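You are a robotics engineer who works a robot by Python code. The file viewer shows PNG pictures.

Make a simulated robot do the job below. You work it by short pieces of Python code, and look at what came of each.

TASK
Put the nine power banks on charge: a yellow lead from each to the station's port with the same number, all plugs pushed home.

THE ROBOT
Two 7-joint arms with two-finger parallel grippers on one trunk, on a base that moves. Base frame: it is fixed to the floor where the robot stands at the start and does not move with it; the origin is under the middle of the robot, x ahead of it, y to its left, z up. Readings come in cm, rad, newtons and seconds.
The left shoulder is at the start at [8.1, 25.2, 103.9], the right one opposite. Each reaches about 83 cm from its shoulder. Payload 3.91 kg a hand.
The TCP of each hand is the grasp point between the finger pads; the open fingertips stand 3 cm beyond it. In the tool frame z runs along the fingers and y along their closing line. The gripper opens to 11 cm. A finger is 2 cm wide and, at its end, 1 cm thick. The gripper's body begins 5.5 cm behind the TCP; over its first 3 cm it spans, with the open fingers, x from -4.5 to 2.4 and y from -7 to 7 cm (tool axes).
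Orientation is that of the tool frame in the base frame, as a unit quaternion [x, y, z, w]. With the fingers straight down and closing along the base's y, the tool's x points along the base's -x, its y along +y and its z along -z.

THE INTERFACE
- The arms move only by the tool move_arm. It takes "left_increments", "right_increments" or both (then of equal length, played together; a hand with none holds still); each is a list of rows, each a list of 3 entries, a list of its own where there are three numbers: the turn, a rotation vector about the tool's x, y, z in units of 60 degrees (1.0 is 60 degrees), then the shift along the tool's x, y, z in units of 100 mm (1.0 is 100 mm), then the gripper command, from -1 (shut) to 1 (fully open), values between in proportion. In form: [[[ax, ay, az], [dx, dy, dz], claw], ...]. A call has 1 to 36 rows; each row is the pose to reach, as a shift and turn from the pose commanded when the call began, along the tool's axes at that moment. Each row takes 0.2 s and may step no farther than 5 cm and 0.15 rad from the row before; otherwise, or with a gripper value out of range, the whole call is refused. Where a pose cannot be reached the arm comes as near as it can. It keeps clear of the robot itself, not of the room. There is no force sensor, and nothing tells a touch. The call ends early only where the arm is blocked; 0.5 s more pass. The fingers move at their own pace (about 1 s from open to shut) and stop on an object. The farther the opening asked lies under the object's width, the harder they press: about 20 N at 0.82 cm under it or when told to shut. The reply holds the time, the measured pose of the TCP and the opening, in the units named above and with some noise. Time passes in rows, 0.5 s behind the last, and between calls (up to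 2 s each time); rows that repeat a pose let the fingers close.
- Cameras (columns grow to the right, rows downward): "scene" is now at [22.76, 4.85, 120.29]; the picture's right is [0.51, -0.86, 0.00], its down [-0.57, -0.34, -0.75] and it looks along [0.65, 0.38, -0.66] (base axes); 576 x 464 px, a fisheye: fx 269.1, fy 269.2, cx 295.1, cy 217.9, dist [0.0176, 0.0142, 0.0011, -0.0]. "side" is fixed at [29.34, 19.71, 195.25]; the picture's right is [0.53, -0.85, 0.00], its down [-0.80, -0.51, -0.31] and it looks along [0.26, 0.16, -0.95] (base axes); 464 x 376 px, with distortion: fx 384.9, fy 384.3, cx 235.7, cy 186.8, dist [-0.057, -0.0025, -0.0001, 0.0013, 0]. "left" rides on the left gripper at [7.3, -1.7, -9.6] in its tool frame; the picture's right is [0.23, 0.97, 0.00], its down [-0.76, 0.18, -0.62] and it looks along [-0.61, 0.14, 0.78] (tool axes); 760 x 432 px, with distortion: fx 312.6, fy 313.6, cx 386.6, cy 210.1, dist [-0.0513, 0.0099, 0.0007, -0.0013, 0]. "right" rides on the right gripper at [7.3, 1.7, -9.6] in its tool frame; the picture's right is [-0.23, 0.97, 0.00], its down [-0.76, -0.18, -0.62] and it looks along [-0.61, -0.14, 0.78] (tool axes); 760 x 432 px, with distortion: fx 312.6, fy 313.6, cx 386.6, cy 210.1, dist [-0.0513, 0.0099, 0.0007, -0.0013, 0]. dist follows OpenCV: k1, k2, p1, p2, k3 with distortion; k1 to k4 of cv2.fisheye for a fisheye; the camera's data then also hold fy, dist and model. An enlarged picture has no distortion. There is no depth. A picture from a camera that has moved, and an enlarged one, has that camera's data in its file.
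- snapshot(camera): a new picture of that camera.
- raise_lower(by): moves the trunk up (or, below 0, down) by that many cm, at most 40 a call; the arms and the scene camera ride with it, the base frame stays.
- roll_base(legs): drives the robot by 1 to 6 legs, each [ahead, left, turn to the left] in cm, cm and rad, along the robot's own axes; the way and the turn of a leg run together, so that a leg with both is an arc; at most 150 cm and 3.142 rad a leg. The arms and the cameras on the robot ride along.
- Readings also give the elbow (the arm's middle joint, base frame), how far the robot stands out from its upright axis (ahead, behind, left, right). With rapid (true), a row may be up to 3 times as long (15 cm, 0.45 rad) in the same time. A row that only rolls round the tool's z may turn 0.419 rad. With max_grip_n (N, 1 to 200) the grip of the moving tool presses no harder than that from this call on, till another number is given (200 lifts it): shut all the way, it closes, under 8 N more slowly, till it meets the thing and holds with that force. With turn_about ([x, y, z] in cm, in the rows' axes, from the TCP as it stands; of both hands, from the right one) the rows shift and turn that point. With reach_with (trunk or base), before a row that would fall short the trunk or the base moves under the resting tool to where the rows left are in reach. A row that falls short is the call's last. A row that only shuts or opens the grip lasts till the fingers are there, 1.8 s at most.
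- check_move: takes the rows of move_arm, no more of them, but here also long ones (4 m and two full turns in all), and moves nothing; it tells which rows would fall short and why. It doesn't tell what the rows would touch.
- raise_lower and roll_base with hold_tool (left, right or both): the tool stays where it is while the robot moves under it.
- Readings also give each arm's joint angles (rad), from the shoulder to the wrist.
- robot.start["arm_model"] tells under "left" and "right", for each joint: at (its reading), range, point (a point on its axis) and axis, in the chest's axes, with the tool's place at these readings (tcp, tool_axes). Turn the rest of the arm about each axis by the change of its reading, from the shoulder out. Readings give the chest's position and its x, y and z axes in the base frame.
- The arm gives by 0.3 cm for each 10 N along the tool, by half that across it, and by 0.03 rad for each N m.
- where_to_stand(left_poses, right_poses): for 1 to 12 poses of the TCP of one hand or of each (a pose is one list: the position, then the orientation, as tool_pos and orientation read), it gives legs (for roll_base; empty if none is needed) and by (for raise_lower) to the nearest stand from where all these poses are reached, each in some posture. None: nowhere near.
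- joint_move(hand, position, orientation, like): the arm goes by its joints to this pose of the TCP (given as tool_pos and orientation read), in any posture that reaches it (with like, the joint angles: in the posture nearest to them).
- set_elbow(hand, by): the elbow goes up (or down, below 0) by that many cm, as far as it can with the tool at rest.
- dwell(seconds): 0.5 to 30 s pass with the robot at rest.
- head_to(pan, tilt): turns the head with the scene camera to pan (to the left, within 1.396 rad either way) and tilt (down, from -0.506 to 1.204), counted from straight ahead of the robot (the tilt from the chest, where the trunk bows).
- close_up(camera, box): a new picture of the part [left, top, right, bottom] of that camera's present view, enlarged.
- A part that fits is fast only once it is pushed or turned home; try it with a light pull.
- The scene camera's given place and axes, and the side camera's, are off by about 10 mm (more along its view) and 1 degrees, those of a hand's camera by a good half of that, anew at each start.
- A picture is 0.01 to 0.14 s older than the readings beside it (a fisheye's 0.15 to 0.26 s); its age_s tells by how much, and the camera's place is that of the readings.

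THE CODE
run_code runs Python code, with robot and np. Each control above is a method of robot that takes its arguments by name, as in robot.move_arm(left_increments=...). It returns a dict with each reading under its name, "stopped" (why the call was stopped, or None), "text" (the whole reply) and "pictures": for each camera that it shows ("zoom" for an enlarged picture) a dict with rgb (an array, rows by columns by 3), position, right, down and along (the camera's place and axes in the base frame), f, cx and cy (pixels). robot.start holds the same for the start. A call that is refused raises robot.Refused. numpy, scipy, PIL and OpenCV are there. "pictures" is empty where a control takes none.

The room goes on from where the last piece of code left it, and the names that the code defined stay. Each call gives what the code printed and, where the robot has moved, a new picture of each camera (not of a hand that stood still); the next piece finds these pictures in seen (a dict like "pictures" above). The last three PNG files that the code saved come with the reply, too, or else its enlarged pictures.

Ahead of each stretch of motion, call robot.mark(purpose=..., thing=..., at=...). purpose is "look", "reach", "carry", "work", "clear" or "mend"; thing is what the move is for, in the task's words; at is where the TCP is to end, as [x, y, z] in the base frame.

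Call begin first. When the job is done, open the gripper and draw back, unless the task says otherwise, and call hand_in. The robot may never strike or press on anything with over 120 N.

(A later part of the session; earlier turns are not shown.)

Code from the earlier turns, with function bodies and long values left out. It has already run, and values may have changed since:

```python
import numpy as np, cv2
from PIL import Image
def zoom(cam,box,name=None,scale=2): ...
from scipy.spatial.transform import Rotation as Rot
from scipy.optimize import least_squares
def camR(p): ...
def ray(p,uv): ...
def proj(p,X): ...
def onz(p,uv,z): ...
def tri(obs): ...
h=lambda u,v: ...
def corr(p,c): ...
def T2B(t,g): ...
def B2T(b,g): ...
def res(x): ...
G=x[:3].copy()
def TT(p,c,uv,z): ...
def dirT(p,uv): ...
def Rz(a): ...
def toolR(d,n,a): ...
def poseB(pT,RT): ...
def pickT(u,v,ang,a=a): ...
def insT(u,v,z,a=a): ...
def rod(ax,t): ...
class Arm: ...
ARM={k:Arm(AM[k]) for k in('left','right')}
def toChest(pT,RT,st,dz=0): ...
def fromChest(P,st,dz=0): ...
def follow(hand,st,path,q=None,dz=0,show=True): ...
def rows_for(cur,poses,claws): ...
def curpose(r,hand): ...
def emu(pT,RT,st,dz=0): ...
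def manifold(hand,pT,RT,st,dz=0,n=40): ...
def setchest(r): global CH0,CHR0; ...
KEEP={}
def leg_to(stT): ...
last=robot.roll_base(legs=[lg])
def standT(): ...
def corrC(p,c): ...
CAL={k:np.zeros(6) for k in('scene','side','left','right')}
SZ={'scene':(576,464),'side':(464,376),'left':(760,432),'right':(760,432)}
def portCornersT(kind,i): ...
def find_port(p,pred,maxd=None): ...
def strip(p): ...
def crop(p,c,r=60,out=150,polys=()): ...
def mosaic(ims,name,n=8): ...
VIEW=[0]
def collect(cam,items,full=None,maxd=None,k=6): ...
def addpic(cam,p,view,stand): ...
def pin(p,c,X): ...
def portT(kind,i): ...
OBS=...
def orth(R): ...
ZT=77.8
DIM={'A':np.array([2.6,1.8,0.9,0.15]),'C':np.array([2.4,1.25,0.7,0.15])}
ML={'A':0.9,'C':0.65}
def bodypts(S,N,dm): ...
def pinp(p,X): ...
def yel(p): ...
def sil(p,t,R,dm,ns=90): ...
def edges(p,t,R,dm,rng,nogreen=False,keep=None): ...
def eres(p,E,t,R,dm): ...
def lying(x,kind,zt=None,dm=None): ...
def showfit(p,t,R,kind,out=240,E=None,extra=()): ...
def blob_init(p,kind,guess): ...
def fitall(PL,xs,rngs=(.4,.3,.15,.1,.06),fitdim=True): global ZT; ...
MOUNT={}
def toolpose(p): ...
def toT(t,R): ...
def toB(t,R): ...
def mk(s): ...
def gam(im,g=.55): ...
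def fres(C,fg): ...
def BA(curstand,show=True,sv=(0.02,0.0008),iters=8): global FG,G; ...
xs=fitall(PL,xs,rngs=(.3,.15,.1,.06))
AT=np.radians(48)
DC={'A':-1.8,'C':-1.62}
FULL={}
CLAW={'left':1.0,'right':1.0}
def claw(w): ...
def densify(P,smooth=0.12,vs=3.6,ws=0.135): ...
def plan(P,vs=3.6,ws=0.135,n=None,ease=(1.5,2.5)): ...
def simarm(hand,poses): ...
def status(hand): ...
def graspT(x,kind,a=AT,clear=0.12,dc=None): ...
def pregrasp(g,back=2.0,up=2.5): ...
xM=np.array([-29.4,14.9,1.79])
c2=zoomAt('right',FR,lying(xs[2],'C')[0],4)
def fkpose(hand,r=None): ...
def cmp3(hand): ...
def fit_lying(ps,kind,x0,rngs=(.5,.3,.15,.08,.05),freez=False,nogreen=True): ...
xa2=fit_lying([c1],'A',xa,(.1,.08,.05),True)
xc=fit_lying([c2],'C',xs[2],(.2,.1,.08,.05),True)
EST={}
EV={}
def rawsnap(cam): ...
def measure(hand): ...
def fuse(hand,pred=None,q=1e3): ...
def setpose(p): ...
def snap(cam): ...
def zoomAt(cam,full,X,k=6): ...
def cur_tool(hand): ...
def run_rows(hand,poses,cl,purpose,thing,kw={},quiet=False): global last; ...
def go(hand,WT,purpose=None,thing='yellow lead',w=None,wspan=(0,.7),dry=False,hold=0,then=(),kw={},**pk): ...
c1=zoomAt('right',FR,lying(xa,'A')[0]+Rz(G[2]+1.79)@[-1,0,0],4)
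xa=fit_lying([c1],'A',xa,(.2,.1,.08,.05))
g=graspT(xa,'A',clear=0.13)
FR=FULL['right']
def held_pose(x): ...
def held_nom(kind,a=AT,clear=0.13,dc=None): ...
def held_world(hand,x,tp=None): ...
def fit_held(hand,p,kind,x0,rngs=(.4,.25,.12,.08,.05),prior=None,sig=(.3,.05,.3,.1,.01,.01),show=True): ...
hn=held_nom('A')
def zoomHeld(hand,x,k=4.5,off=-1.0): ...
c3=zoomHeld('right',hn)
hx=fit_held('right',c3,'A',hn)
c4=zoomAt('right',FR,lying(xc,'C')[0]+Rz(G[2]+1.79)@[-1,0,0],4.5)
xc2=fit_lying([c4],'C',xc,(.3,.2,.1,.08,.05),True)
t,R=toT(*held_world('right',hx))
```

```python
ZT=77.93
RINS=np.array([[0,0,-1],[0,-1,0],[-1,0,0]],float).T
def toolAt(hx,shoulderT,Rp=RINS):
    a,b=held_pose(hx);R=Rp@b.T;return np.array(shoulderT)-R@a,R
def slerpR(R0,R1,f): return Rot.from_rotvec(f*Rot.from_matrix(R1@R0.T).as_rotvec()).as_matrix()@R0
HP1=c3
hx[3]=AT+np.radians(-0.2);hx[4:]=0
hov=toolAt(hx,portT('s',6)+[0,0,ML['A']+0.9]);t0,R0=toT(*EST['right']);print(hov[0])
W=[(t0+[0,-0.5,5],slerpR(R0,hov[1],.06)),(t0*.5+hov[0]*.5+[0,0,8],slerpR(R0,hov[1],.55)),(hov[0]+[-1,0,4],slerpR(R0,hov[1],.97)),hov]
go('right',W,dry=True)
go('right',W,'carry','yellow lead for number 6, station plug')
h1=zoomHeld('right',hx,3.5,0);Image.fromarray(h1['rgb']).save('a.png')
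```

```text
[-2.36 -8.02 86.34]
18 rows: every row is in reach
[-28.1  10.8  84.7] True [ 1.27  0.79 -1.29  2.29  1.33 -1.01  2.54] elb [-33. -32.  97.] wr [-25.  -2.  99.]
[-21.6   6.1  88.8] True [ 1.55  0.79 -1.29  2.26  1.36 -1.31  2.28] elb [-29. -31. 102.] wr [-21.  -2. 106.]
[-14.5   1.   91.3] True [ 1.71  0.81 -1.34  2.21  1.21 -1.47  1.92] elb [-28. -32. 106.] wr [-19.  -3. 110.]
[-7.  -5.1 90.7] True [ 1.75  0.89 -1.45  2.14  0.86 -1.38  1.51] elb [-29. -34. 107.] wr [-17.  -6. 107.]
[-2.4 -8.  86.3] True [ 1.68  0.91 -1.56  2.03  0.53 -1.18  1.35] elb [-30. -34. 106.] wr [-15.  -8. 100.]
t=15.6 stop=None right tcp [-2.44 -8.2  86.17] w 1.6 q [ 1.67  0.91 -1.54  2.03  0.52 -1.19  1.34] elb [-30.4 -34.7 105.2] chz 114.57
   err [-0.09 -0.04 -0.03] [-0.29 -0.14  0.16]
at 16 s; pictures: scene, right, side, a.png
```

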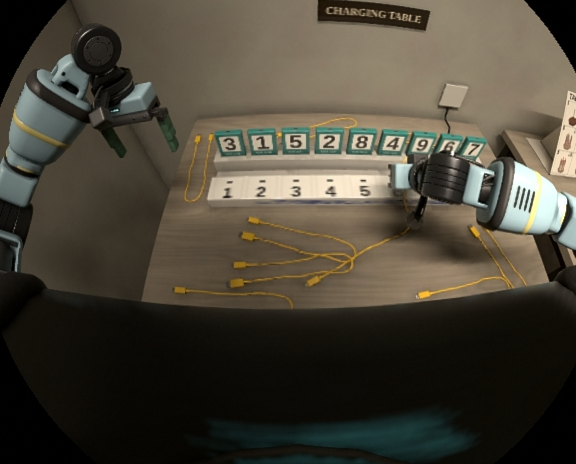

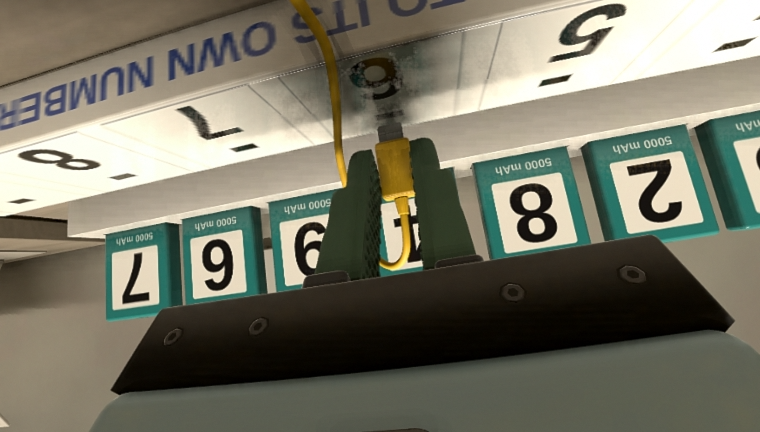

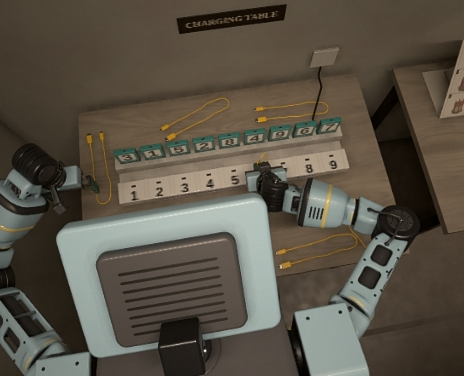

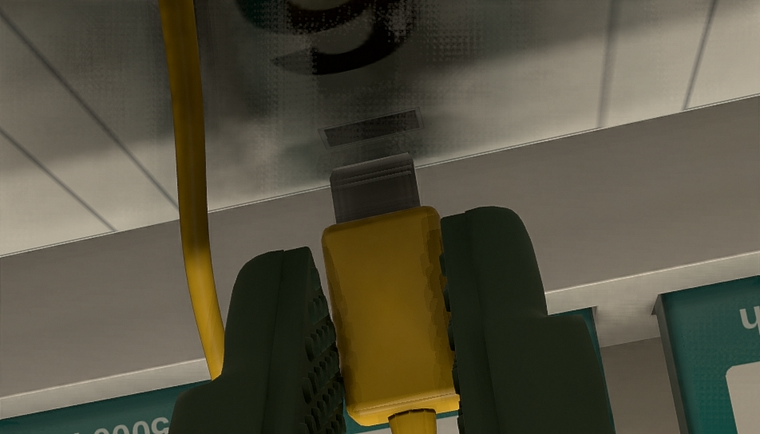

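```python
def find_port2(p,pred):
    Q=find_port(p,pred,maxd=max(25,0.5*np.linalg.norm(pred[0]-pred[1])))
    if Q is not None:return Q
    g=p['rgb'].astype(np.float32).max(2);c=pred.mean(0);L=np.linalg.norm(pred[0]-pred[1]);m=np.zeros(g.shape,np.uint8);cv2.fillConvexPoly(m,(((pred-c)*[1.3,2.2])+c).astype(np.int32),1)
    if m.sum()<20:return None
    lo,hi=np.percentile(g[m>0],[8,85]);q=dict(p);q['rgb']=np.clip((g-lo)/(hi-lo+1e-3)*90+8,0,255)[...,None]
    return find_port(q,pred,maxd=max(25,0.5*L))
STAND=1
def collect(cam,items,k=6,add=True):
    full=snap(cam);ims=[];W,H=SZ[cam];VIEW[0]+=1;got=[]
    for kind,i in items:
        X=T2B(portCornersT(kind,i),G);cf=corrC(full,CAL[cam]);uv=proj(cf,X.mean(0))[0]
        if not(8<uv[0]<W-8 and 8<uv[1]<H-8) or (X.mean(0)-cf['position'])@cf['along']<0.55*np.linalg.norm(X.mean(0)-cf['position']):continue
        p=zoomAt(cam,full,X.mean(0),k);pred=pinp(p,X);Q=find_port2(p,pred)
        if Q is None: continue
        sh=np.abs((Q-Q.mean(0))-(pred-pred.mean(0))).max()
        if sh>3+0.03*np.linalg.norm(pred[0]-pred[2]): continue
        got.append(dict(cam=cam,p=strip(p),kind=kind,i=i,Q=Q,view=VIEW[0],stand=STAND))
        im=crop(p,Q.mean(0),max(20,np.linalg.norm(Q[0]-Q[2])*.8),130,[(Q,(255,0,0)),(pred,(0,255,255))]);cv2.putText(im,cam[:2]+kind+str(i),(2,12),0,.45,(255,255,0));ims.append(im)
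    if add:OBS.extend(got)
    return got,ims
VIEW[0]=200
got,ims=collect('right',[('s',i) for i in range(3,10)]);mosaic(ims,'a.png')
V=BA(1,sv=(0.05,0.001));print(V[VIEW[0]]*np.r_[1,1,1,57.3,57.3,57.3])
h2=zoomHeld('right',hx);hx2=fit_held('right',h2,'A',hx,sig=(.3,.05,.3,.02,.01,.01));hx1=fit_held('right',HP1,'A',hx,sig=(.3,.05,.3,.02,.01,.01))
mosaic([gam(showfit(p,*held_world('right',hx1,toolpose(p)),'A',450)) for p in(HP1,h2)],'b.png')
```

```text
G [63.992 42.783  0.737] [0.053 0.045 0.001] st [81.415 90.129  8.521  8.017] [0.063 0.06  0.019 0.009] pw [0.567 1.329 0.341 0.947]
scene [ 0.216  0.48  -2.534 -0.631 -1.161  0.884] [0.067 0.107 0.092 0.088 0.057 0.058]
side [-0.294  0.337 -1.667 -0.02   0.03  -0.536] [0.205 0.308 0.141 0.154 0.1   0.075]
left [ 0.099  0.26   0.217  0.156 -0.125 -0.224] [0.024 0.038 0.068 0.097 0.072 0.058]
right [-0.36   0.128 -0.231 -0.342 -0.091 -0.043] [0.021 0.041 0.068 0.113 0.061 0.048]
FG [0.983 0.105 2.964] fres 1.6146842490434332 BOmax [0.006 0.009 0.002] SO [[-0.043  0.015 -0.   ]]
Vmax [0.048 0.055 0.044 0.037 0.045 0.034]
rms 0.39158540376505696 []
[-0.02 -0.05 -0.03  0.04  0.01  0.02]
A held [ 0.66  0.04  3.87 46.69 -0.03  0.09] sd [0.02 0.01 0.02 1.83 0.24 0.53] n 54 med 0.38
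A held [ 0.65  0.01  3.89 47.92  0.43 -0.05] sd [0.01 0.01 0.02 1.02 0.2  0.49] n 51 med 0.53
at 16 s; pictures: a.png, b.png
```

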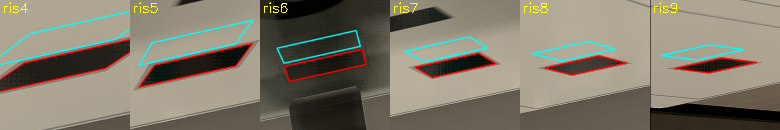

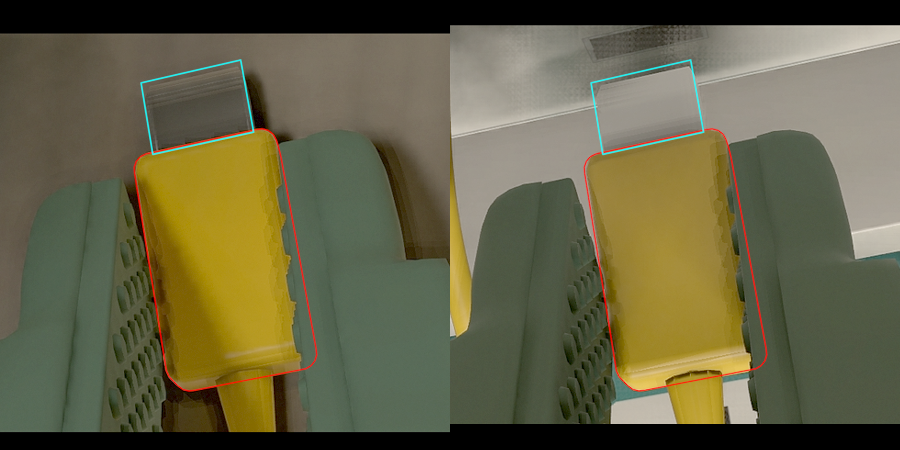

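```python
FD=snap('side');FS=snap('scene');t,R=held_world('right',hx1)
d1=zoomAt('side',FD,t,8);d2=zoomAt('scene',FS,t,6)
ims=[]
for p in(d1,d2):
    xy=sil(p,t,R,DIM['A'],120)[2];ims.append(crop(p,xy.mean(0),90,540));ims.append(crop(p,xy.mean(0),90,540,[(xy,(255,0,0)),(pinp(p,T2B(portCornersT('s',6),G)),(0,255,255))]))
mosaic([gam(i,.7) for i in ims],'a.png',2)
print(toT(t,R)[0]-portT('s',6))
```

```text
[-0.21 -0.08  1.58]
at 16 s; pictures: a.png
```

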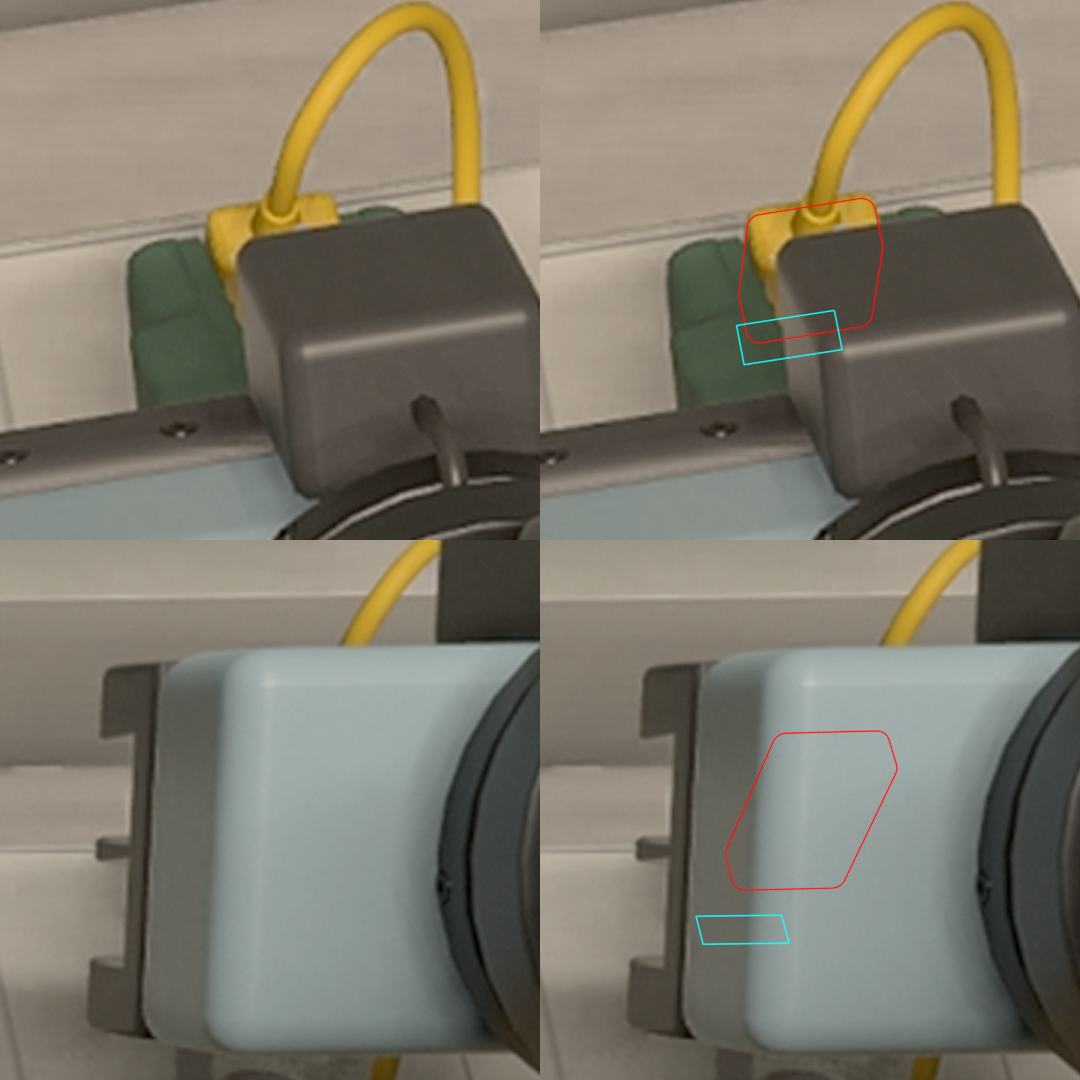

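```python
def pnp(hand,got,sp=.08,sr=.0012):
    t0,R0=EST[hand];tm,Rm=MOUNT[hand]
    def f(x):
        t=t0+x[:3];R=Rot.from_rotvec(x[3:]).as_matrix()@R0;r=[]
        for o in got:
            p=dict(o['p']);p['position']=t+R@tm;p['right'],p['down'],p['along']=(R@Rm).T
            r.append(((pinp(p,T2B(portCornersT(o['kind'],o['i']),G))-o['Q'])/1.0).ravel())
        return np.concatenate(r+[x[:3]/sp,x[3:]/sr])
    so=least_squares(f,np.zeros(6),loss='soft_l1',x_scale='jac');x=so.x;sd=np.sqrt(np.diag(np.linalg.inv(so.jac.T@so.jac)))
    EST[hand]=(t0+x[:3],Rot.from_rotvec(x[3:]).as_matrix()@R0);EV[hand]=.015**2;FULL[hand]=snap(hand)
    print('pnp',[o['kind']+str(o['i']) for o in got],'d',Rz(-G[2])@x[:3],np.degrees(x[3:]),'sd',sd[:3],'rms',np.sqrt(np.mean(so.fun[:-6]**2)).round(2))
pnp('right',got)
gs,_=collect('side',[('s',4),('s',5),('s',7),('b',5),('b',6),('b',7)],add=False)
print([(o['Q']-pinp(o['p'],T2B(portCornersT(o['kind'],o['i']),G))).mean(0) for o in gs])
h2=zoomHeld('right',hx1);t,R=held_world('right',hx1);d1=zoomAt('side',FD,t,6)
x=np.r_[hx1,1.0];x[3]=AT
for rng in(.15,.1,.06):
    dm=DIM['A']*x[6];keep=lambda P:not(P[1]*np.sign(held_pose(x)[1][1,1])>dm[1]/2-.2 and -dm[0]+.15<P[0]<-.33)
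    E1=edges(h2,*held_world('right',x),dm,rng,keep=keep);E2=edges(d1,*held_world('right',x),dm,.3,keep=lambda P:P[0]<-2.45 and P[2]<-.15)
    f=lambda x:np.r_[eres(h2,E1,*held_world('right',x),DIM['A']*x[6])/.7,eres(d1,E2,*held_world('right',x),DIM['A']*x[6])/.7,(x[3:]-[AT,0,0,1])/[.01,.01,.01,.02]]
    so=least_squares(f,x,loss='soft_l1',x_scale='jac');x=so.x
print(x*np.r_[1,1,1,57.3,57.3,57.3,100],len(E1),len(E2),so.fun[len(E1):]);print(toT(*held_world('right',x))[0]-portT('s',6),toT(*held_world('right',x))[1],toT(*held_world('right',hx1))[0]-portT('s',6))
mosaic([crop(d1,E2[:,6:8].mean(0),30,400,[(E2[:,6:8],(255,0,0))])],'a.png')
```

```text
pnp ['s4', 's5', 's6', 's7', 's8', 's9'] d [-0.04 -0.   -0.06] [0.01 0.03 0.01] sd [0.01 0.01 0.  ] rms 1.11
[array([-0.09, -0.11]), array([0.08, 0.12]), array([0.12, 0.2 ]), array([-0.11, -0.08]), array([-0.12, -0.02]), array([0.04, 0.02])]
[  0.58   0.01   4.02  47.58   0.29   1.39 100.82] 57 15 [ 1.06  0.97  0.78  0.45  0.07 -0.06 -0.16 -0.49 -0.72 -0.57 -0.28 -0.13  0.19  0.11 -0.14 -0.73  0.51  2.42  0.41]
[-0.11 -0.08  1.48] [[-0.   -0.02 -1.  ]
 [-0.01 -1.    0.02]
 [-1.    0.01  0.  ]] [-0.25 -0.08  1.52]
at 16 s; pictures: a.png
```

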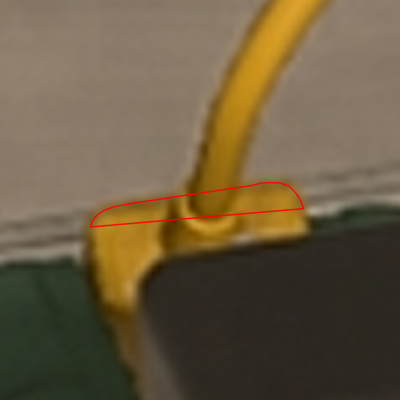

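```python
DIM['A'][:3]*=1.007;DIM['C'][:3]*=1.007
hx=x[:6].copy();hx[:3]=0.85*x[:3]+0.15*hx1[:3];hx[3]=np.radians(47.8);hx[4:]=0
P=portT('s',6)
def line(hand,WT,ns,purpose,thing,then=(),kw={}):
    poses=[];a=EST[hand]
    for x,n in zip(WT,ns):
        b=toB(*x)
        for k in range(1,n+1):poses.append((a[0]+(b[0]-a[0])*k/n,slerpR(a[1],b[1],k/n)))
        a=b
    cl=[CLAW[hand]]*len(poses)
    for w in then: poses.append(poses[-1]);cl.append(claw(w))
    run_rows(hand,poses,cl,purpose,thing,kw)
line('right',[toolAt(hx,P+[0,0,1.15]),toolAt(hx,P+[0,0,.55])],[2,3],'work','yellow lead for number 6, station plug')
def rel(hand,kind,hx,P,items,sig=(.3,.05,.3,.02,.01,.01)):
    got,_=collect(hand,items,add=False)
    if got:pnp(hand,got)
    p=zoomHeld(hand,hx,off=-.7);y=fit_held(hand,p,kind,hx,sig=sig);t,R=toT(*held_world(hand,y));print('shoulder-port',t-P,'dir',R[:,0]);return p,y,got
p,y,got=rel('right','A',hx,P,[('s',i) for i in(4,5,7,8)])
mosaic([crop(p,pinp(p,T2B(P+[0,0,1],G))[0],200,500),showfit(p,*held_world('right',y),'A',500,extra=[(pinp(p,T2B(portCornersT('s',6),G)),(0,255,0))])],'a.png')
```

```text
t=16.8 stop=None right tcp [-2.16 -8.01 85.65] w 1.6 q [ 1.65  0.9  -1.54  2.01  0.51 -1.18  1.35] elb [-30.6 -34.4 105. ] chz 114.56
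   err [ 0.11 -0.02  0.31] [ 0.36 -0.23 -0.3 ]
pnp ['s4', 's5', 's7', 's8'] d [0.1  0.01 0.24] [ 0.14  0.08 -0.12] sd [0.01 0.01 0.01] rms 1.25
A held [ 0.6   0.03  3.99 46.61 -0.03 -0.02] sd [0.02 0.01 0.02 1.77 0.24 0.52] n 55 med 0.46
shoulder-port [0.11 0.03 0.83] dir [-0.02  0.01 -1.  ]
at 17 s; pictures: scene, right, side, a.png
```

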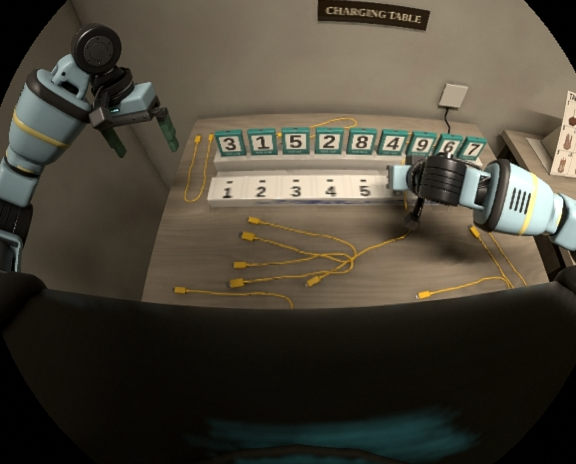

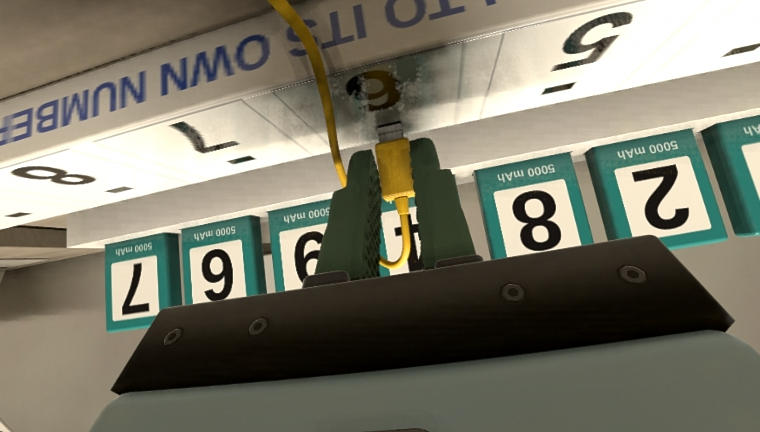

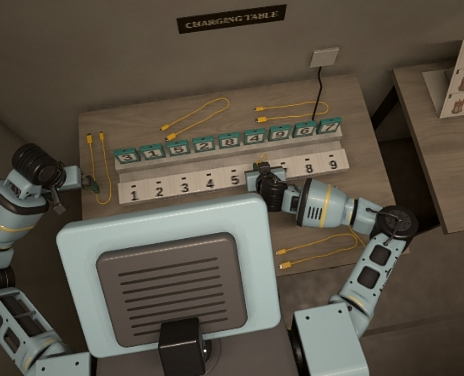

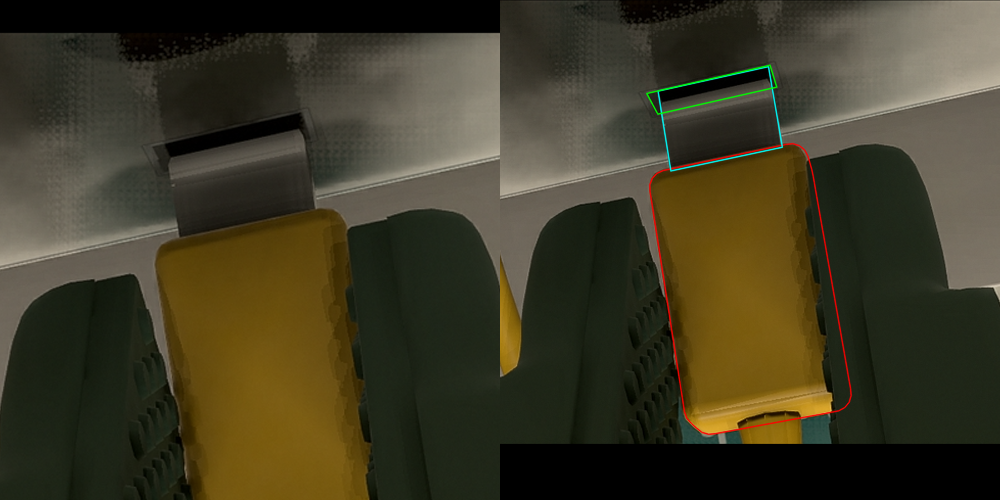

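```python
q=zoomAt('right',FULL['right'],T2B(P+[0,0,.3],G),10)
t,R=held_world('right',y);d1=zoomAt('side',FD,t,6)
E2=edges(d1,t,R,DIM['A'],.3,keep=lambda P:P[0]<-2.45 and P[2]<-.15);print('side resid',eres(d1,E2,t,R,DIM['A']))
Image.fromarray(gam(q['rgb'],.45)).save('a.png')
got,ims=collect('right',[('s',i) for i in(4,5,7,8)],add=False);pnp('right',got)
r=robot.check_move(right_increments=[[[0,0,0],[0,0,0],-1]]);print(r['text'])
print(toT(*held_world('right',hx))[0]-P)
```

```text
side resid [ 0.95  0.89  0.62  0.35 -0.05 -0.18 -0.21 -0.22  0.01 -0.15 -0.27 -0.13 -0.17 -0.2  -0.27 -0.44]
pnp ['s4', 's5', 's7', 's8'] d [ 0.    0.01 -0.  ] [-0.01 -0.   -0.03] sd [0.01 0.01 0.  ] rms 1.38
every row is in reach
[0.13 0.02 0.83]
at 17 s; pictures: scene, side, a.png
```

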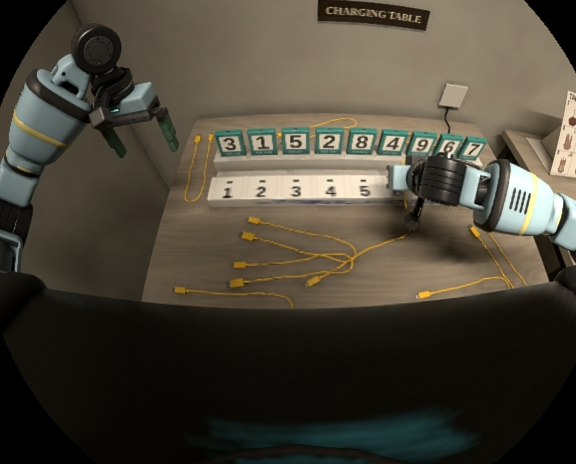

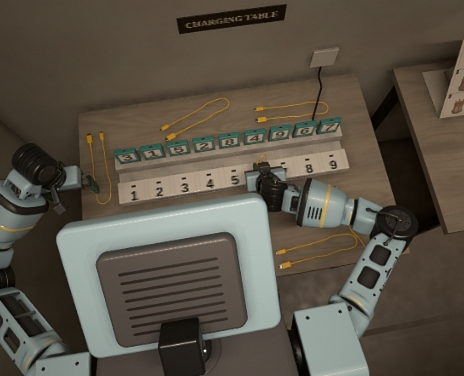

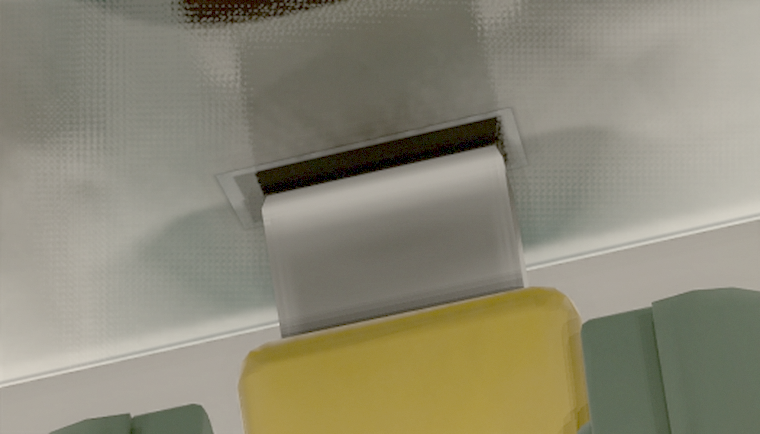

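```python
CMD={'right':toB(*toolAt(hx,P+[0,0,.55])),'left':EST['left']}
LOG=[]
def run_rows(hand,poses,cl,purpose,thing,kw={},contact=False):
    global last
    cur=CMD[hand];rows=rows_for(cur,poses,cl)
    if purpose: robot.mark(purpose=purpose,thing=thing,at=[float(x) for x in poses[-1][0]])
    last=robot.move_arm(**{hand+'_increments':rows},**kw);CLAW[hand]=float(cl[-1]);status(hand)
    d=np.linalg.norm(poses[-1][0]-cur[0])+15*Rot.from_matrix(poses[-1][1]@cur[1].T).magnitude()
    t,R=fuse(hand,poses[-1],0.3 if contact else 0.04+0.001*d);FULL[hand]=snap(hand)
    CMD[hand]=poses[-1] if (contact or d<4) and not last['stopped'] else EST[hand]
    print('   err',(B2T(t,G)-B2T(poses[-1][0],G))[0],np.degrees(Rz(-G[2])@Rot.from_matrix(R@poses[-1][1].T).as_rotvec()))
    if last['stopped']: print(last['text'])
def line(hand,WT,ns,purpose,thing,then=(),kw={},contact=False):
    poses=[];a=CMD[hand]
    for x,n in zip(WT,ns):
        b=toB(*x)
        for k in range(1,n+1):poses.append((a[0]+(b[0]-a[0])*k/n,slerpR(a[1],b[1],k/n)))
        a=b
    cl=[CLAW[hand]]*len(poses)
    for w in then: poses.append(poses[-1]);cl.append(claw(w))
    run_rows(hand,poses,cl,purpose,thing,kw,contact)
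line('right',[toolAt(hx,P+[-.1,0,1.02])],[2],'mend','yellow lead for number 6, station plug')
p,y,got=rel('right','A',hx,P,[('s',i) for i in(4,5,7,8)])
q=zoomAt('right',FULL['right'],T2B(P+[0,0,.3],G),10);Image.fromarray(gam(q['rgb'],.45)).save('a.png')
```

```text
t=17.7 stop=None right tcp [-2.42 -8.07 85.83] w 1.59 q [ 1.65  0.91 -1.54  2.03  0.51 -1.19  1.35] elb [-30.3 -34.3 105.4] chz 114.55
   err [-0.04  0.01  0.08] [ 0.25 -0.07 -0.41]
pnp ['s4', 's5', 's7', 's8'] d [ 0.03 -0.04  0.03] [ 0.11  0.09 -0.17] sd [0.01 0.01 0.01] rms 1.17
A held [ 0.73  0.03  3.87 42.93  0.06  0.06] sd [0.02 0.01 0.03 1.48 0.19 0.52] n 54 med 0.33
shoulder-port [-0.26 -0.01  1.09] dir [-0.08  0.   -1.  ]
at 18 s; pictures: scene, side, a.png
```

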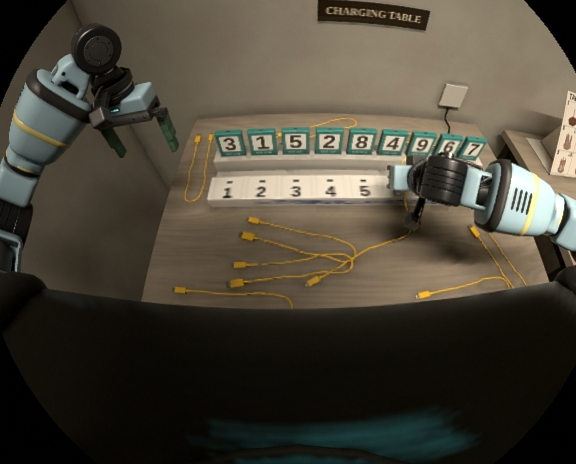

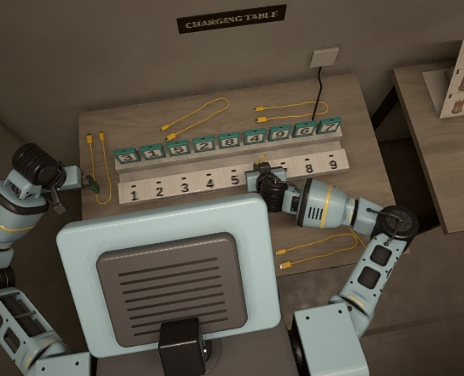

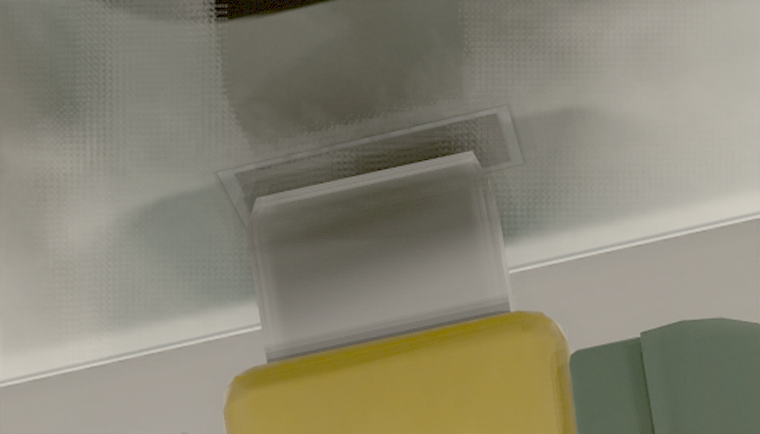

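```python
def canon(p,c,f=2400,out=(420,620)):
    s=f/p['f'];M=np.array([[s,0,-s*p['cx']-c[0]*f+out[0]/2],[0,s,-s*p['cy']-c[1]*f+out[1]/2]]);return cv2.warpAffine(p['rgb'],M,out,flags=cv2.INTER_CUBIC)
t,R=held_world('right',hx);uv=pinp(p,t+R@[-.9,0,0])[0];c=((uv[0]-p['cx'])/p['f'],(uv[1]-p['cy'])/p['f'])
i0,i1,i2=canon(HP1,c),canon(h2,c),canon(p,c)
g1,g2=[cv2.cvtColor(gam(i),cv2.COLOR_RGB2GRAY) for i in(i1,i2)]
Image.fromarray(np.hstack([gam(i0),gam(i1),gam(i2),np.dstack([g1,g2,g2])])).save('a.png')
print('with hx',toT(t,R)[0]-P)
d1=zoomAt('side',FD,t,6);E2=edges(d1,t,R,DIM['A'],.3,keep=lambda P:P[0]<-2.45 and P[2]<-.15);print('side resid',eres(d1,E2,t,R,DIM['A']))
```

```text
with hx [-0.08 -0.03  1.08]
side resid [ 0.41  0.17 -0.21 -0.72 -0.95 -0.99 -0.98 -1.21 -1.09 -1.05 -0.97 -0.68 -0.33 -0.15  0.02 -0.09]
at 18 s; pictures: a.png
```

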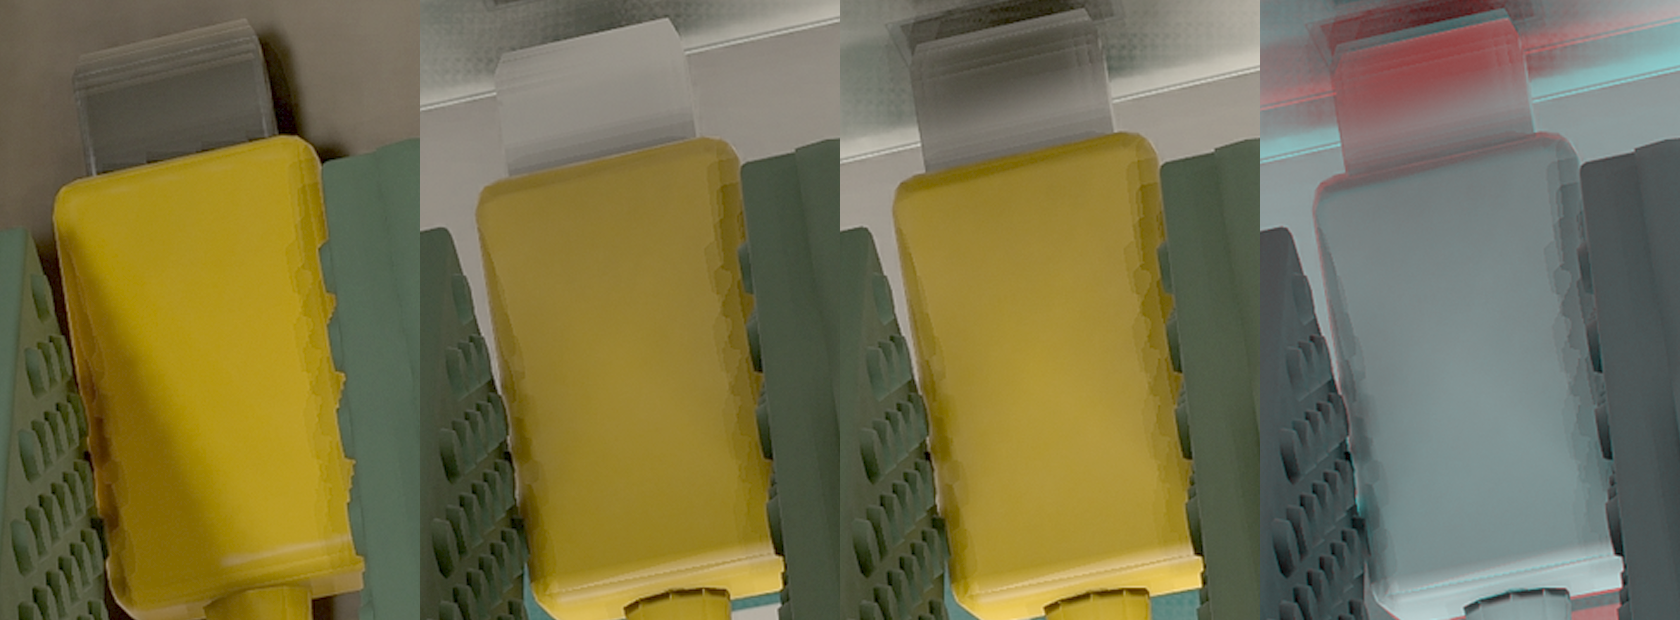

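```python
def gripc(x,kind): t,R=held_pose(x);return t+R@[DC[kind],0,0.05]
def fit_held(hand,p,kind,prior,rngs=(.25,.12,.08,.05),sn=.015,sd=.15,sa=.08,show=True,x0=None):
    dm=DIM[kind];x=(prior if x0 is None else x0).copy();tp=toolpose(p);near=(1 if hand=='right' else -1)*np.sign(held_pose(prior)[1][1,1])
    keep=lambda P:not(P[1]*near>dm[1]/2-.2 and -dm[0]+.15<P[0]<-.33) and not(P[1]*near<0 and abs(P[1])>dm[1]/2-.05 and -dm[0]+.3<P[0]<-1.2)
    g0=gripc(prior,kind);Rp=held_pose(prior)[1]
    for rng in rngs:
        E=edges(p,*held_world(hand,x,tp),dm,rng,keep=keep);n=len(E)
        f=lambda x:np.r_[eres(p,E,*held_world(hand,x,tp),dm)/0.8,(gripc(x,kind)-g0)@Rp/[sd,.05,sn],(x[3]-prior[3])/sa,x[4:]/.01]
        for it in range(6):
            r=f(x);J=np.array([(f(x+1e-6*e)-r)/1e-6 for e in np.eye(6)]).T;w=np.ones(len(r));w[:n]=1/(1+(r[:n]/(8 if rng>.2 else 1.5))**2)
            H=(J*w[:,None]).T@J;x=x-np.linalg.solve(H,J.T@(w*r))
    s=np.sqrt(np.diag(np.linalg.inv(H)));k=np.r_[1,1,1,57.3,57.3,57.3]
    if show:print(kind,'held',x*k,'sd',(s*k)[:4],'slip',(gripc(x,kind)-g0)@Rp,'n',n,'med',np.median(np.abs(f(x)[:n])).round(2))
    return x
hg=fit_held('right',HP1,'A',hx,sn=.3,sa=.003)
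hh=fit_held('right',h2,'A',hg);hy=fit_held('right',p,'A',hg);HP2=p;HPh=h2
def tipT(hand,x,kind): t,R=toT(*held_world(hand,x));return t+R[:,0]*ML[kind]
print('tip',tipT('right',hy,'A')-P,'vs hx',tipT('right',hx,'A')-P,'hh',tipT('right',hh,'A')-P)
```

```text
A held [ 0.6  -0.    4.   47.81  0.43  0.08] sd [0.01 0.   0.02 0.17] slip [0. 0. 0.] n 42 med 0.5
A held [ 0.6   0.03  3.98 47.28 -0.26 -0.13] sd [0.01 0.   0.02 0.83] slip [-0.01 -0.01  0.  ] n 41 med 0.23
A held [ 0.69  0.03  3.92 44.39 -0.21 -0.03] sd [0.02 0.01 0.03 1.09] slip [ 0.   -0.01  0.01] n 43 med 0.42
tip [-0.25 -0.01  0.18] vs hx [-0.08 -0.03  0.18] hh [-0.1  -0.01  0.19]
at 18 s; pictures: none, as the robot has not moved
```

```python
def adjust(hand,x,kind,dray,da):
    t,R=held_pose(x);tip=t+R[:,0]*ML[kind];cam=MOUNT[hand][0];tip=tip+dray*(tip-cam)/np.linalg.norm(tip-cam)
    z=x.copy();z[3]+=da;z[4:]=0;z[:3]=tip-held_pose(z)[1][:,0]*ML[kind];return z
hz=adjust('right',hy,'A',0.10,np.radians(1.4))
line('right',[toolAt(hz,P+[-.04,0,1.0]),toolAt(hz,P+[-.04,0,.45])],[2,3],'work','yellow lead for number 6, station plug',contact=True)
def rel(hand,kind,hg,P,items,x0=None):
    got,_=collect(hand,items,add=False)
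    if got:pnp(hand,got)
    p=zoomHeld(hand,hg,off=-.9);y=fit_held(hand,p,kind,hg,x0=x0);t,R=toT(*held_world(hand,y));print('shoulder-port',t-P,'tip',t+R[:,0]*ML[kind]-P,'dir',np.degrees(R[:2,0]));return p,y,got
p,y,got=rel('right','A',hg,P,[('s',i) for i in(4,5,7,8)])
q=zoomAt('right',FULL['right'],T2B(P+[0,0,.3],G),10);Image.fromarray(gam(q['rgb'],.45)).save('a.png')
```

```text
t=18.8 stop=None right tcp [-2.42 -8.03 85.41] w 1.59 q [ 1.65  0.91 -1.56  2.03  0.46 -1.17  1.39] elb [-30.3 -34.5 105.1] chz 114.55
   err [ 0.01 -0.03  0.29] [ 0.27  0.12 -0.39]
pnp ['s4', 's5', 's7', 's8'] d [0.03 0.03 0.02] [0.01 0.02 0.  ] sd [0.01 0.01 0.  ] rms 1.28
A held [ 0.67  0.02  3.94 44.8  -0.12 -0.1 ] sd [0.02 0.01 0.03 1.1 ] slip [ 0.   -0.01  0.  ] n 43 med 0.38
shoulder-port [-0.06  0.01  0.79] tip [-0.08  0.01 -0.11] dir [-1.11  0.41]
at 19 s; pictures: scene, right, side, a.png
```

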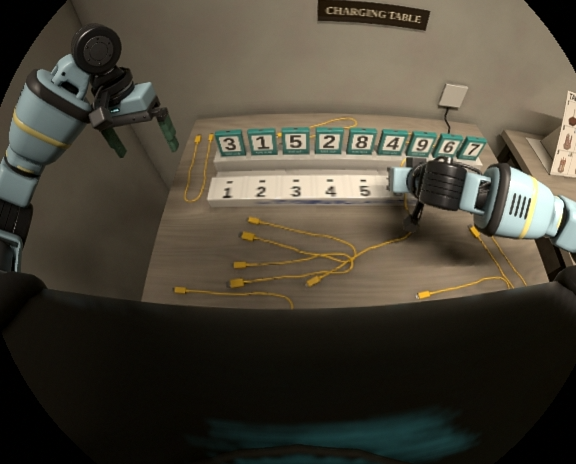

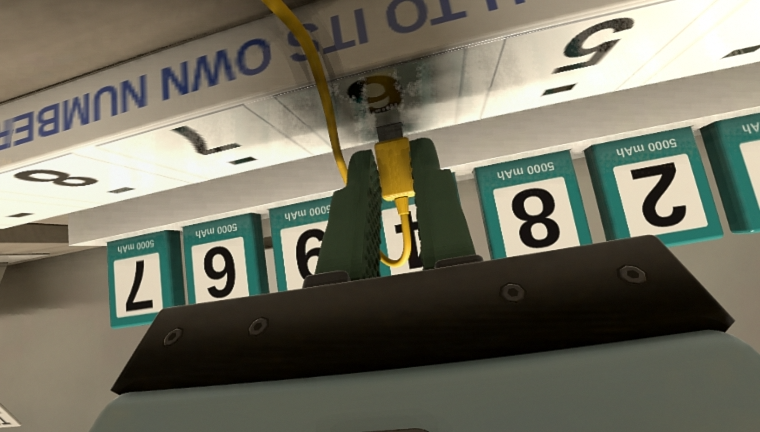

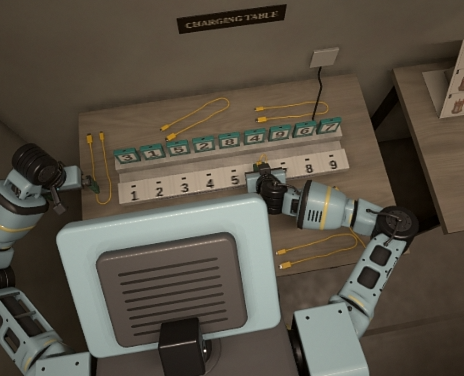

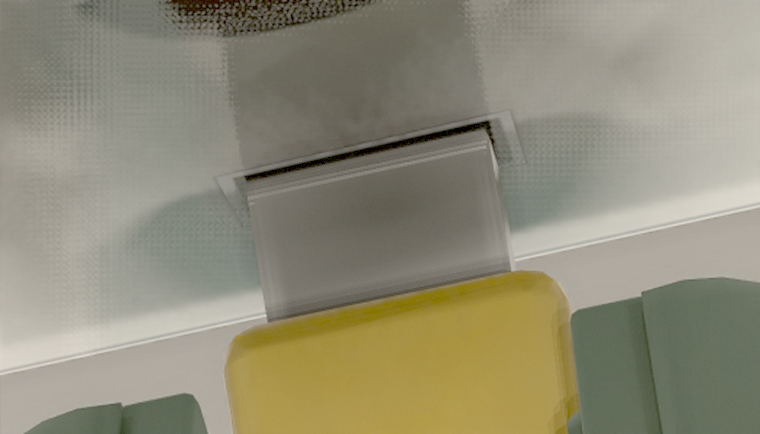

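```python
line('right',[toolAt(hz,P+[-.04,0,.15])],[2],'work','yellow lead for number 6, station plug',contact=True)
p,y,got=rel('right','A',hg,P,[('s',i) for i in(4,5,7,8)])
q=zoomAt('right',FULL['right'],T2B(P+[0,0,.3],G),10);Image.fromarray(gam(q['rgb'],.45)).save('a.png')
```

```text
t=19.6 stop=None right tcp [-2.38 -8.01 85.35] w 1.59 q [ 1.64  0.91 -1.56  2.03  0.45 -1.17  1.39] elb [-30.2 -34.6 104.8] chz 114.55
   err [ 0.02 -0.04  0.51] [ 0.23 -0.19 -0.32]
pnp ['s5', 's7', 's8'] d [-0.01  0.04 -0.05] [ 0.04  0.05 -0.02] sd [0.01 0.01 0.01] rms 1.08
A held [ 0.68  0.02  3.93 44.66 -0.15 -0.04] sd [0.02 0.01 0.03 1.12] slip [ 0.   -0.01  0.01] n 43 med 0.43
shoulder-port [-0.07  0.    0.65] tip [-0.09  0.01 -0.25] dir [-0.94  0.45]
at 20 s; pictures: scene, side, a.png
```

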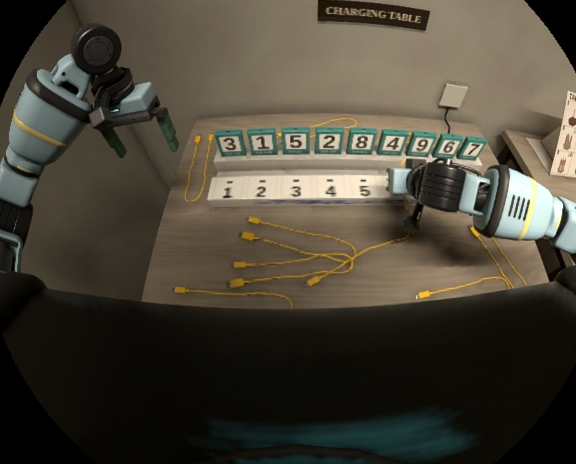

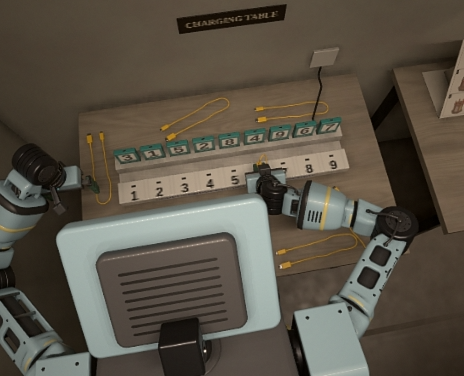

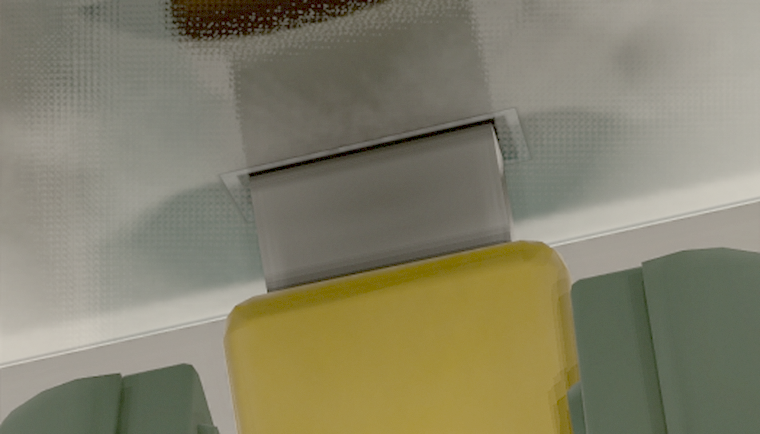

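```python
line('right',[toolAt(hz,P+[-.04,0,-.3])],[3],'work','yellow lead for number 6, station plug',contact=True)
p,y,got=rel('right','A',hg,P,[('s',i) for i in(4,5,7,8)])
q=zoomAt('right',FULL['right'],T2B(P+[0,0,.3],G),10);Image.fromarray(gam(q['rgb'],.45)).save('a.png')
```

```text
t=20.6 stop=None right tcp [-2.22 -8.03 85.07] w 1.59 q [ 1.64  0.91 -1.56  2.02  0.44 -1.16  1.39] elb [-30.3 -34.5 104.8] chz 114.52
   err [0.04 0.06 0.69] [ 0.26 -0.39 -0.37]
pnp ['s5', 's7', 's8'] d [-0.03 -0.05 -0.02] [-0.01  0.    0.01] sd [0.01 0.01 0.  ] rms 1.08
A held [ 0.67  0.02  3.94 44.93 -0.04  0.02] sd [0.02 0.01 0.02 1.09] slip [ 0.01 -0.01  0.  ] n 44 med 0.32
shoulder-port [-0.06  0.02  0.42] tip [-0.07  0.02 -0.48] dir [-0.48  0.3 ]
at 21 s; pictures: scene, side, a.png
```

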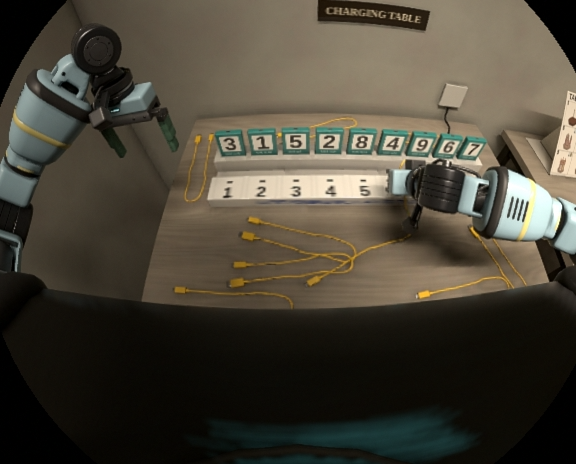

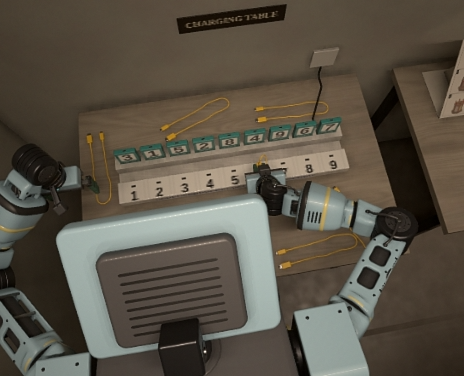

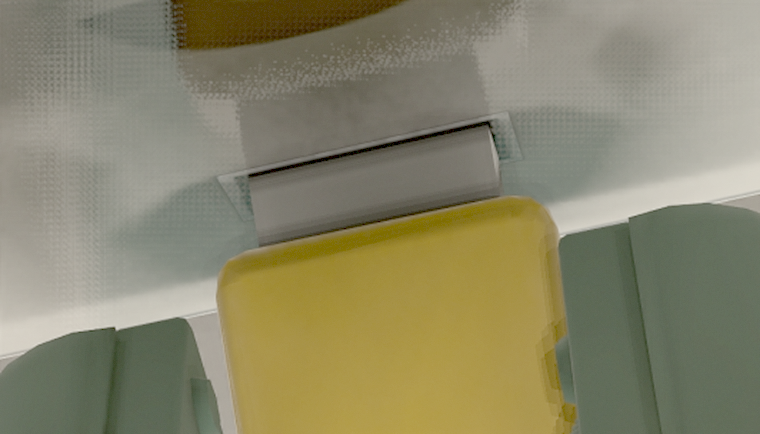

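```python
line('right',[toolAt(hz,P+[-.04,0,-.85])],[3],'work','yellow lead for number 6, station plug',contact=True)
p,y,got=rel('right','A',hg,P,[('s',i) for i in(4,5,7,8)])
q=zoomAt('right',FULL['right'],T2B(P+[0,0,.3],G),10);Image.fromarray(gam(q['rgb'],.45)).save('a.png')
```

```text
t=21.3 stop=None right tcp [-2.35 -7.99 84.72] w 1.59 q [ 1.62  0.9  -1.56  2.02  0.42 -1.16  1.4 ] elb [-30.8 -34.3 104.6] chz 114.53
   err [0.04 0.01 0.78] [ 0.17 -0.44 -0.38]
pnp ['s5', 's7', 's8'] d [-0.03  0.02  0.01] [0.02 0.03 0.01] sd [0.01 0.01 0.  ] rms 0.99
A held [ 0.69  0.02  3.92 44.41 -0.17  0.12] sd [0.02 0.01 0.03 1.08] slip [ 0.   -0.01  0.01] n 44 med 0.37
shoulder-port [-0.08  0.03 -0.  ] tip [-0.09  0.04 -0.9 ] dir [-0.94  0.39]
at 21 s; pictures: scene, right, side, a.png
```

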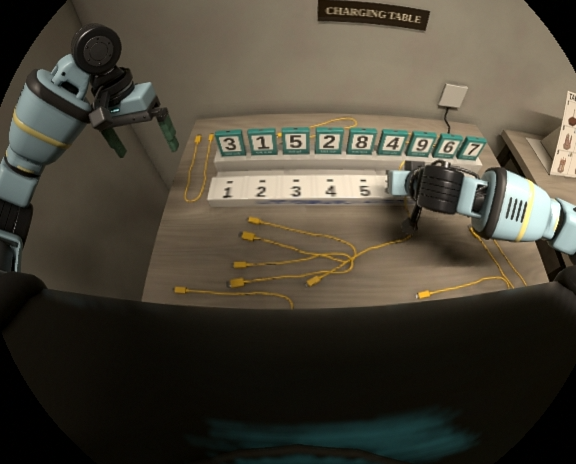

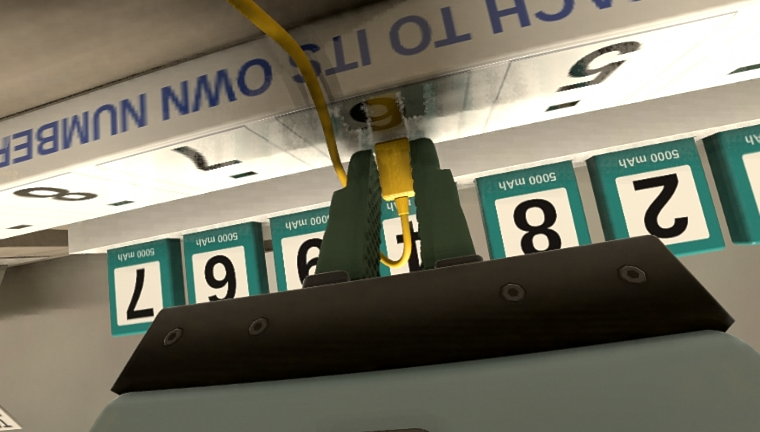

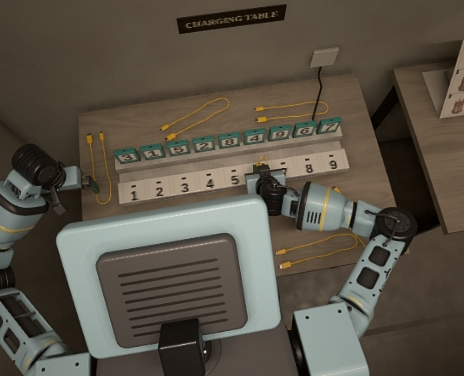

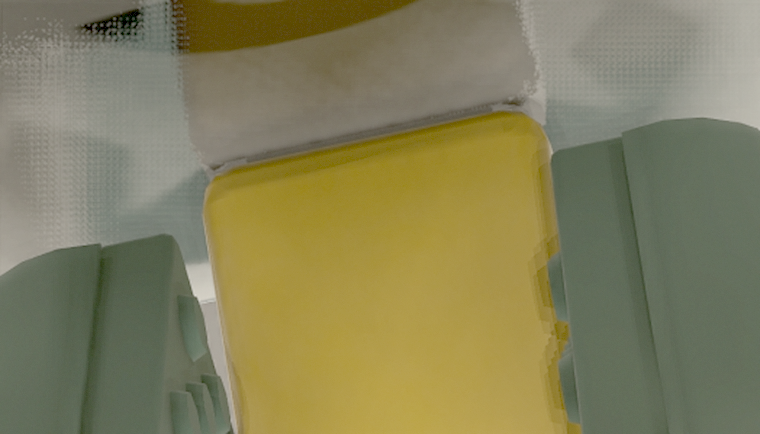

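```python
SEAT1=(p,y.copy())
line('right',[toolAt(hz,P+[-.02,0,.15])],[3],'work','yellow lead for number 6, station plug',contact=True)
p,y,got=rel('right','A',hg,P,[('s',i) for i in(4,5,7,8)])
q=zoomAt('right',FULL['right'],T2B(P+[0,0,.3],G),10);Image.fromarray(gam(q['rgb'],.45)).save('a.png')
```

```text
t=22.2 stop=None right tcp [-2.24 -8.   84.68] w 1.59 q [ 1.63  0.9  -1.56  2.02  0.46 -1.17  1.38] elb [-30.4 -34.4 104.6] chz 114.58
   err [ 0.08  0.03 -0.14] [ 0.28  0.78 -0.33]
pnp ['s5', 's7', 's8'] d [-0.02 -0.   -0.  ] [0.02 0.02 0.  ] sd [0.01 0.01 0.  ] rms 1.05
A held [ 0.69  0.02  3.92 44.4  -0.16  0.15] sd [0.02 0.01 0.03 1.08] slip [ 0.   -0.01  0.01] n 44 med 0.34
shoulder-port [-0.08  0.03  0.02] tip [-0.11  0.04 -0.88] dir [-2.14  0.47]
at 22 s; pictures: scene, side, a.png
```

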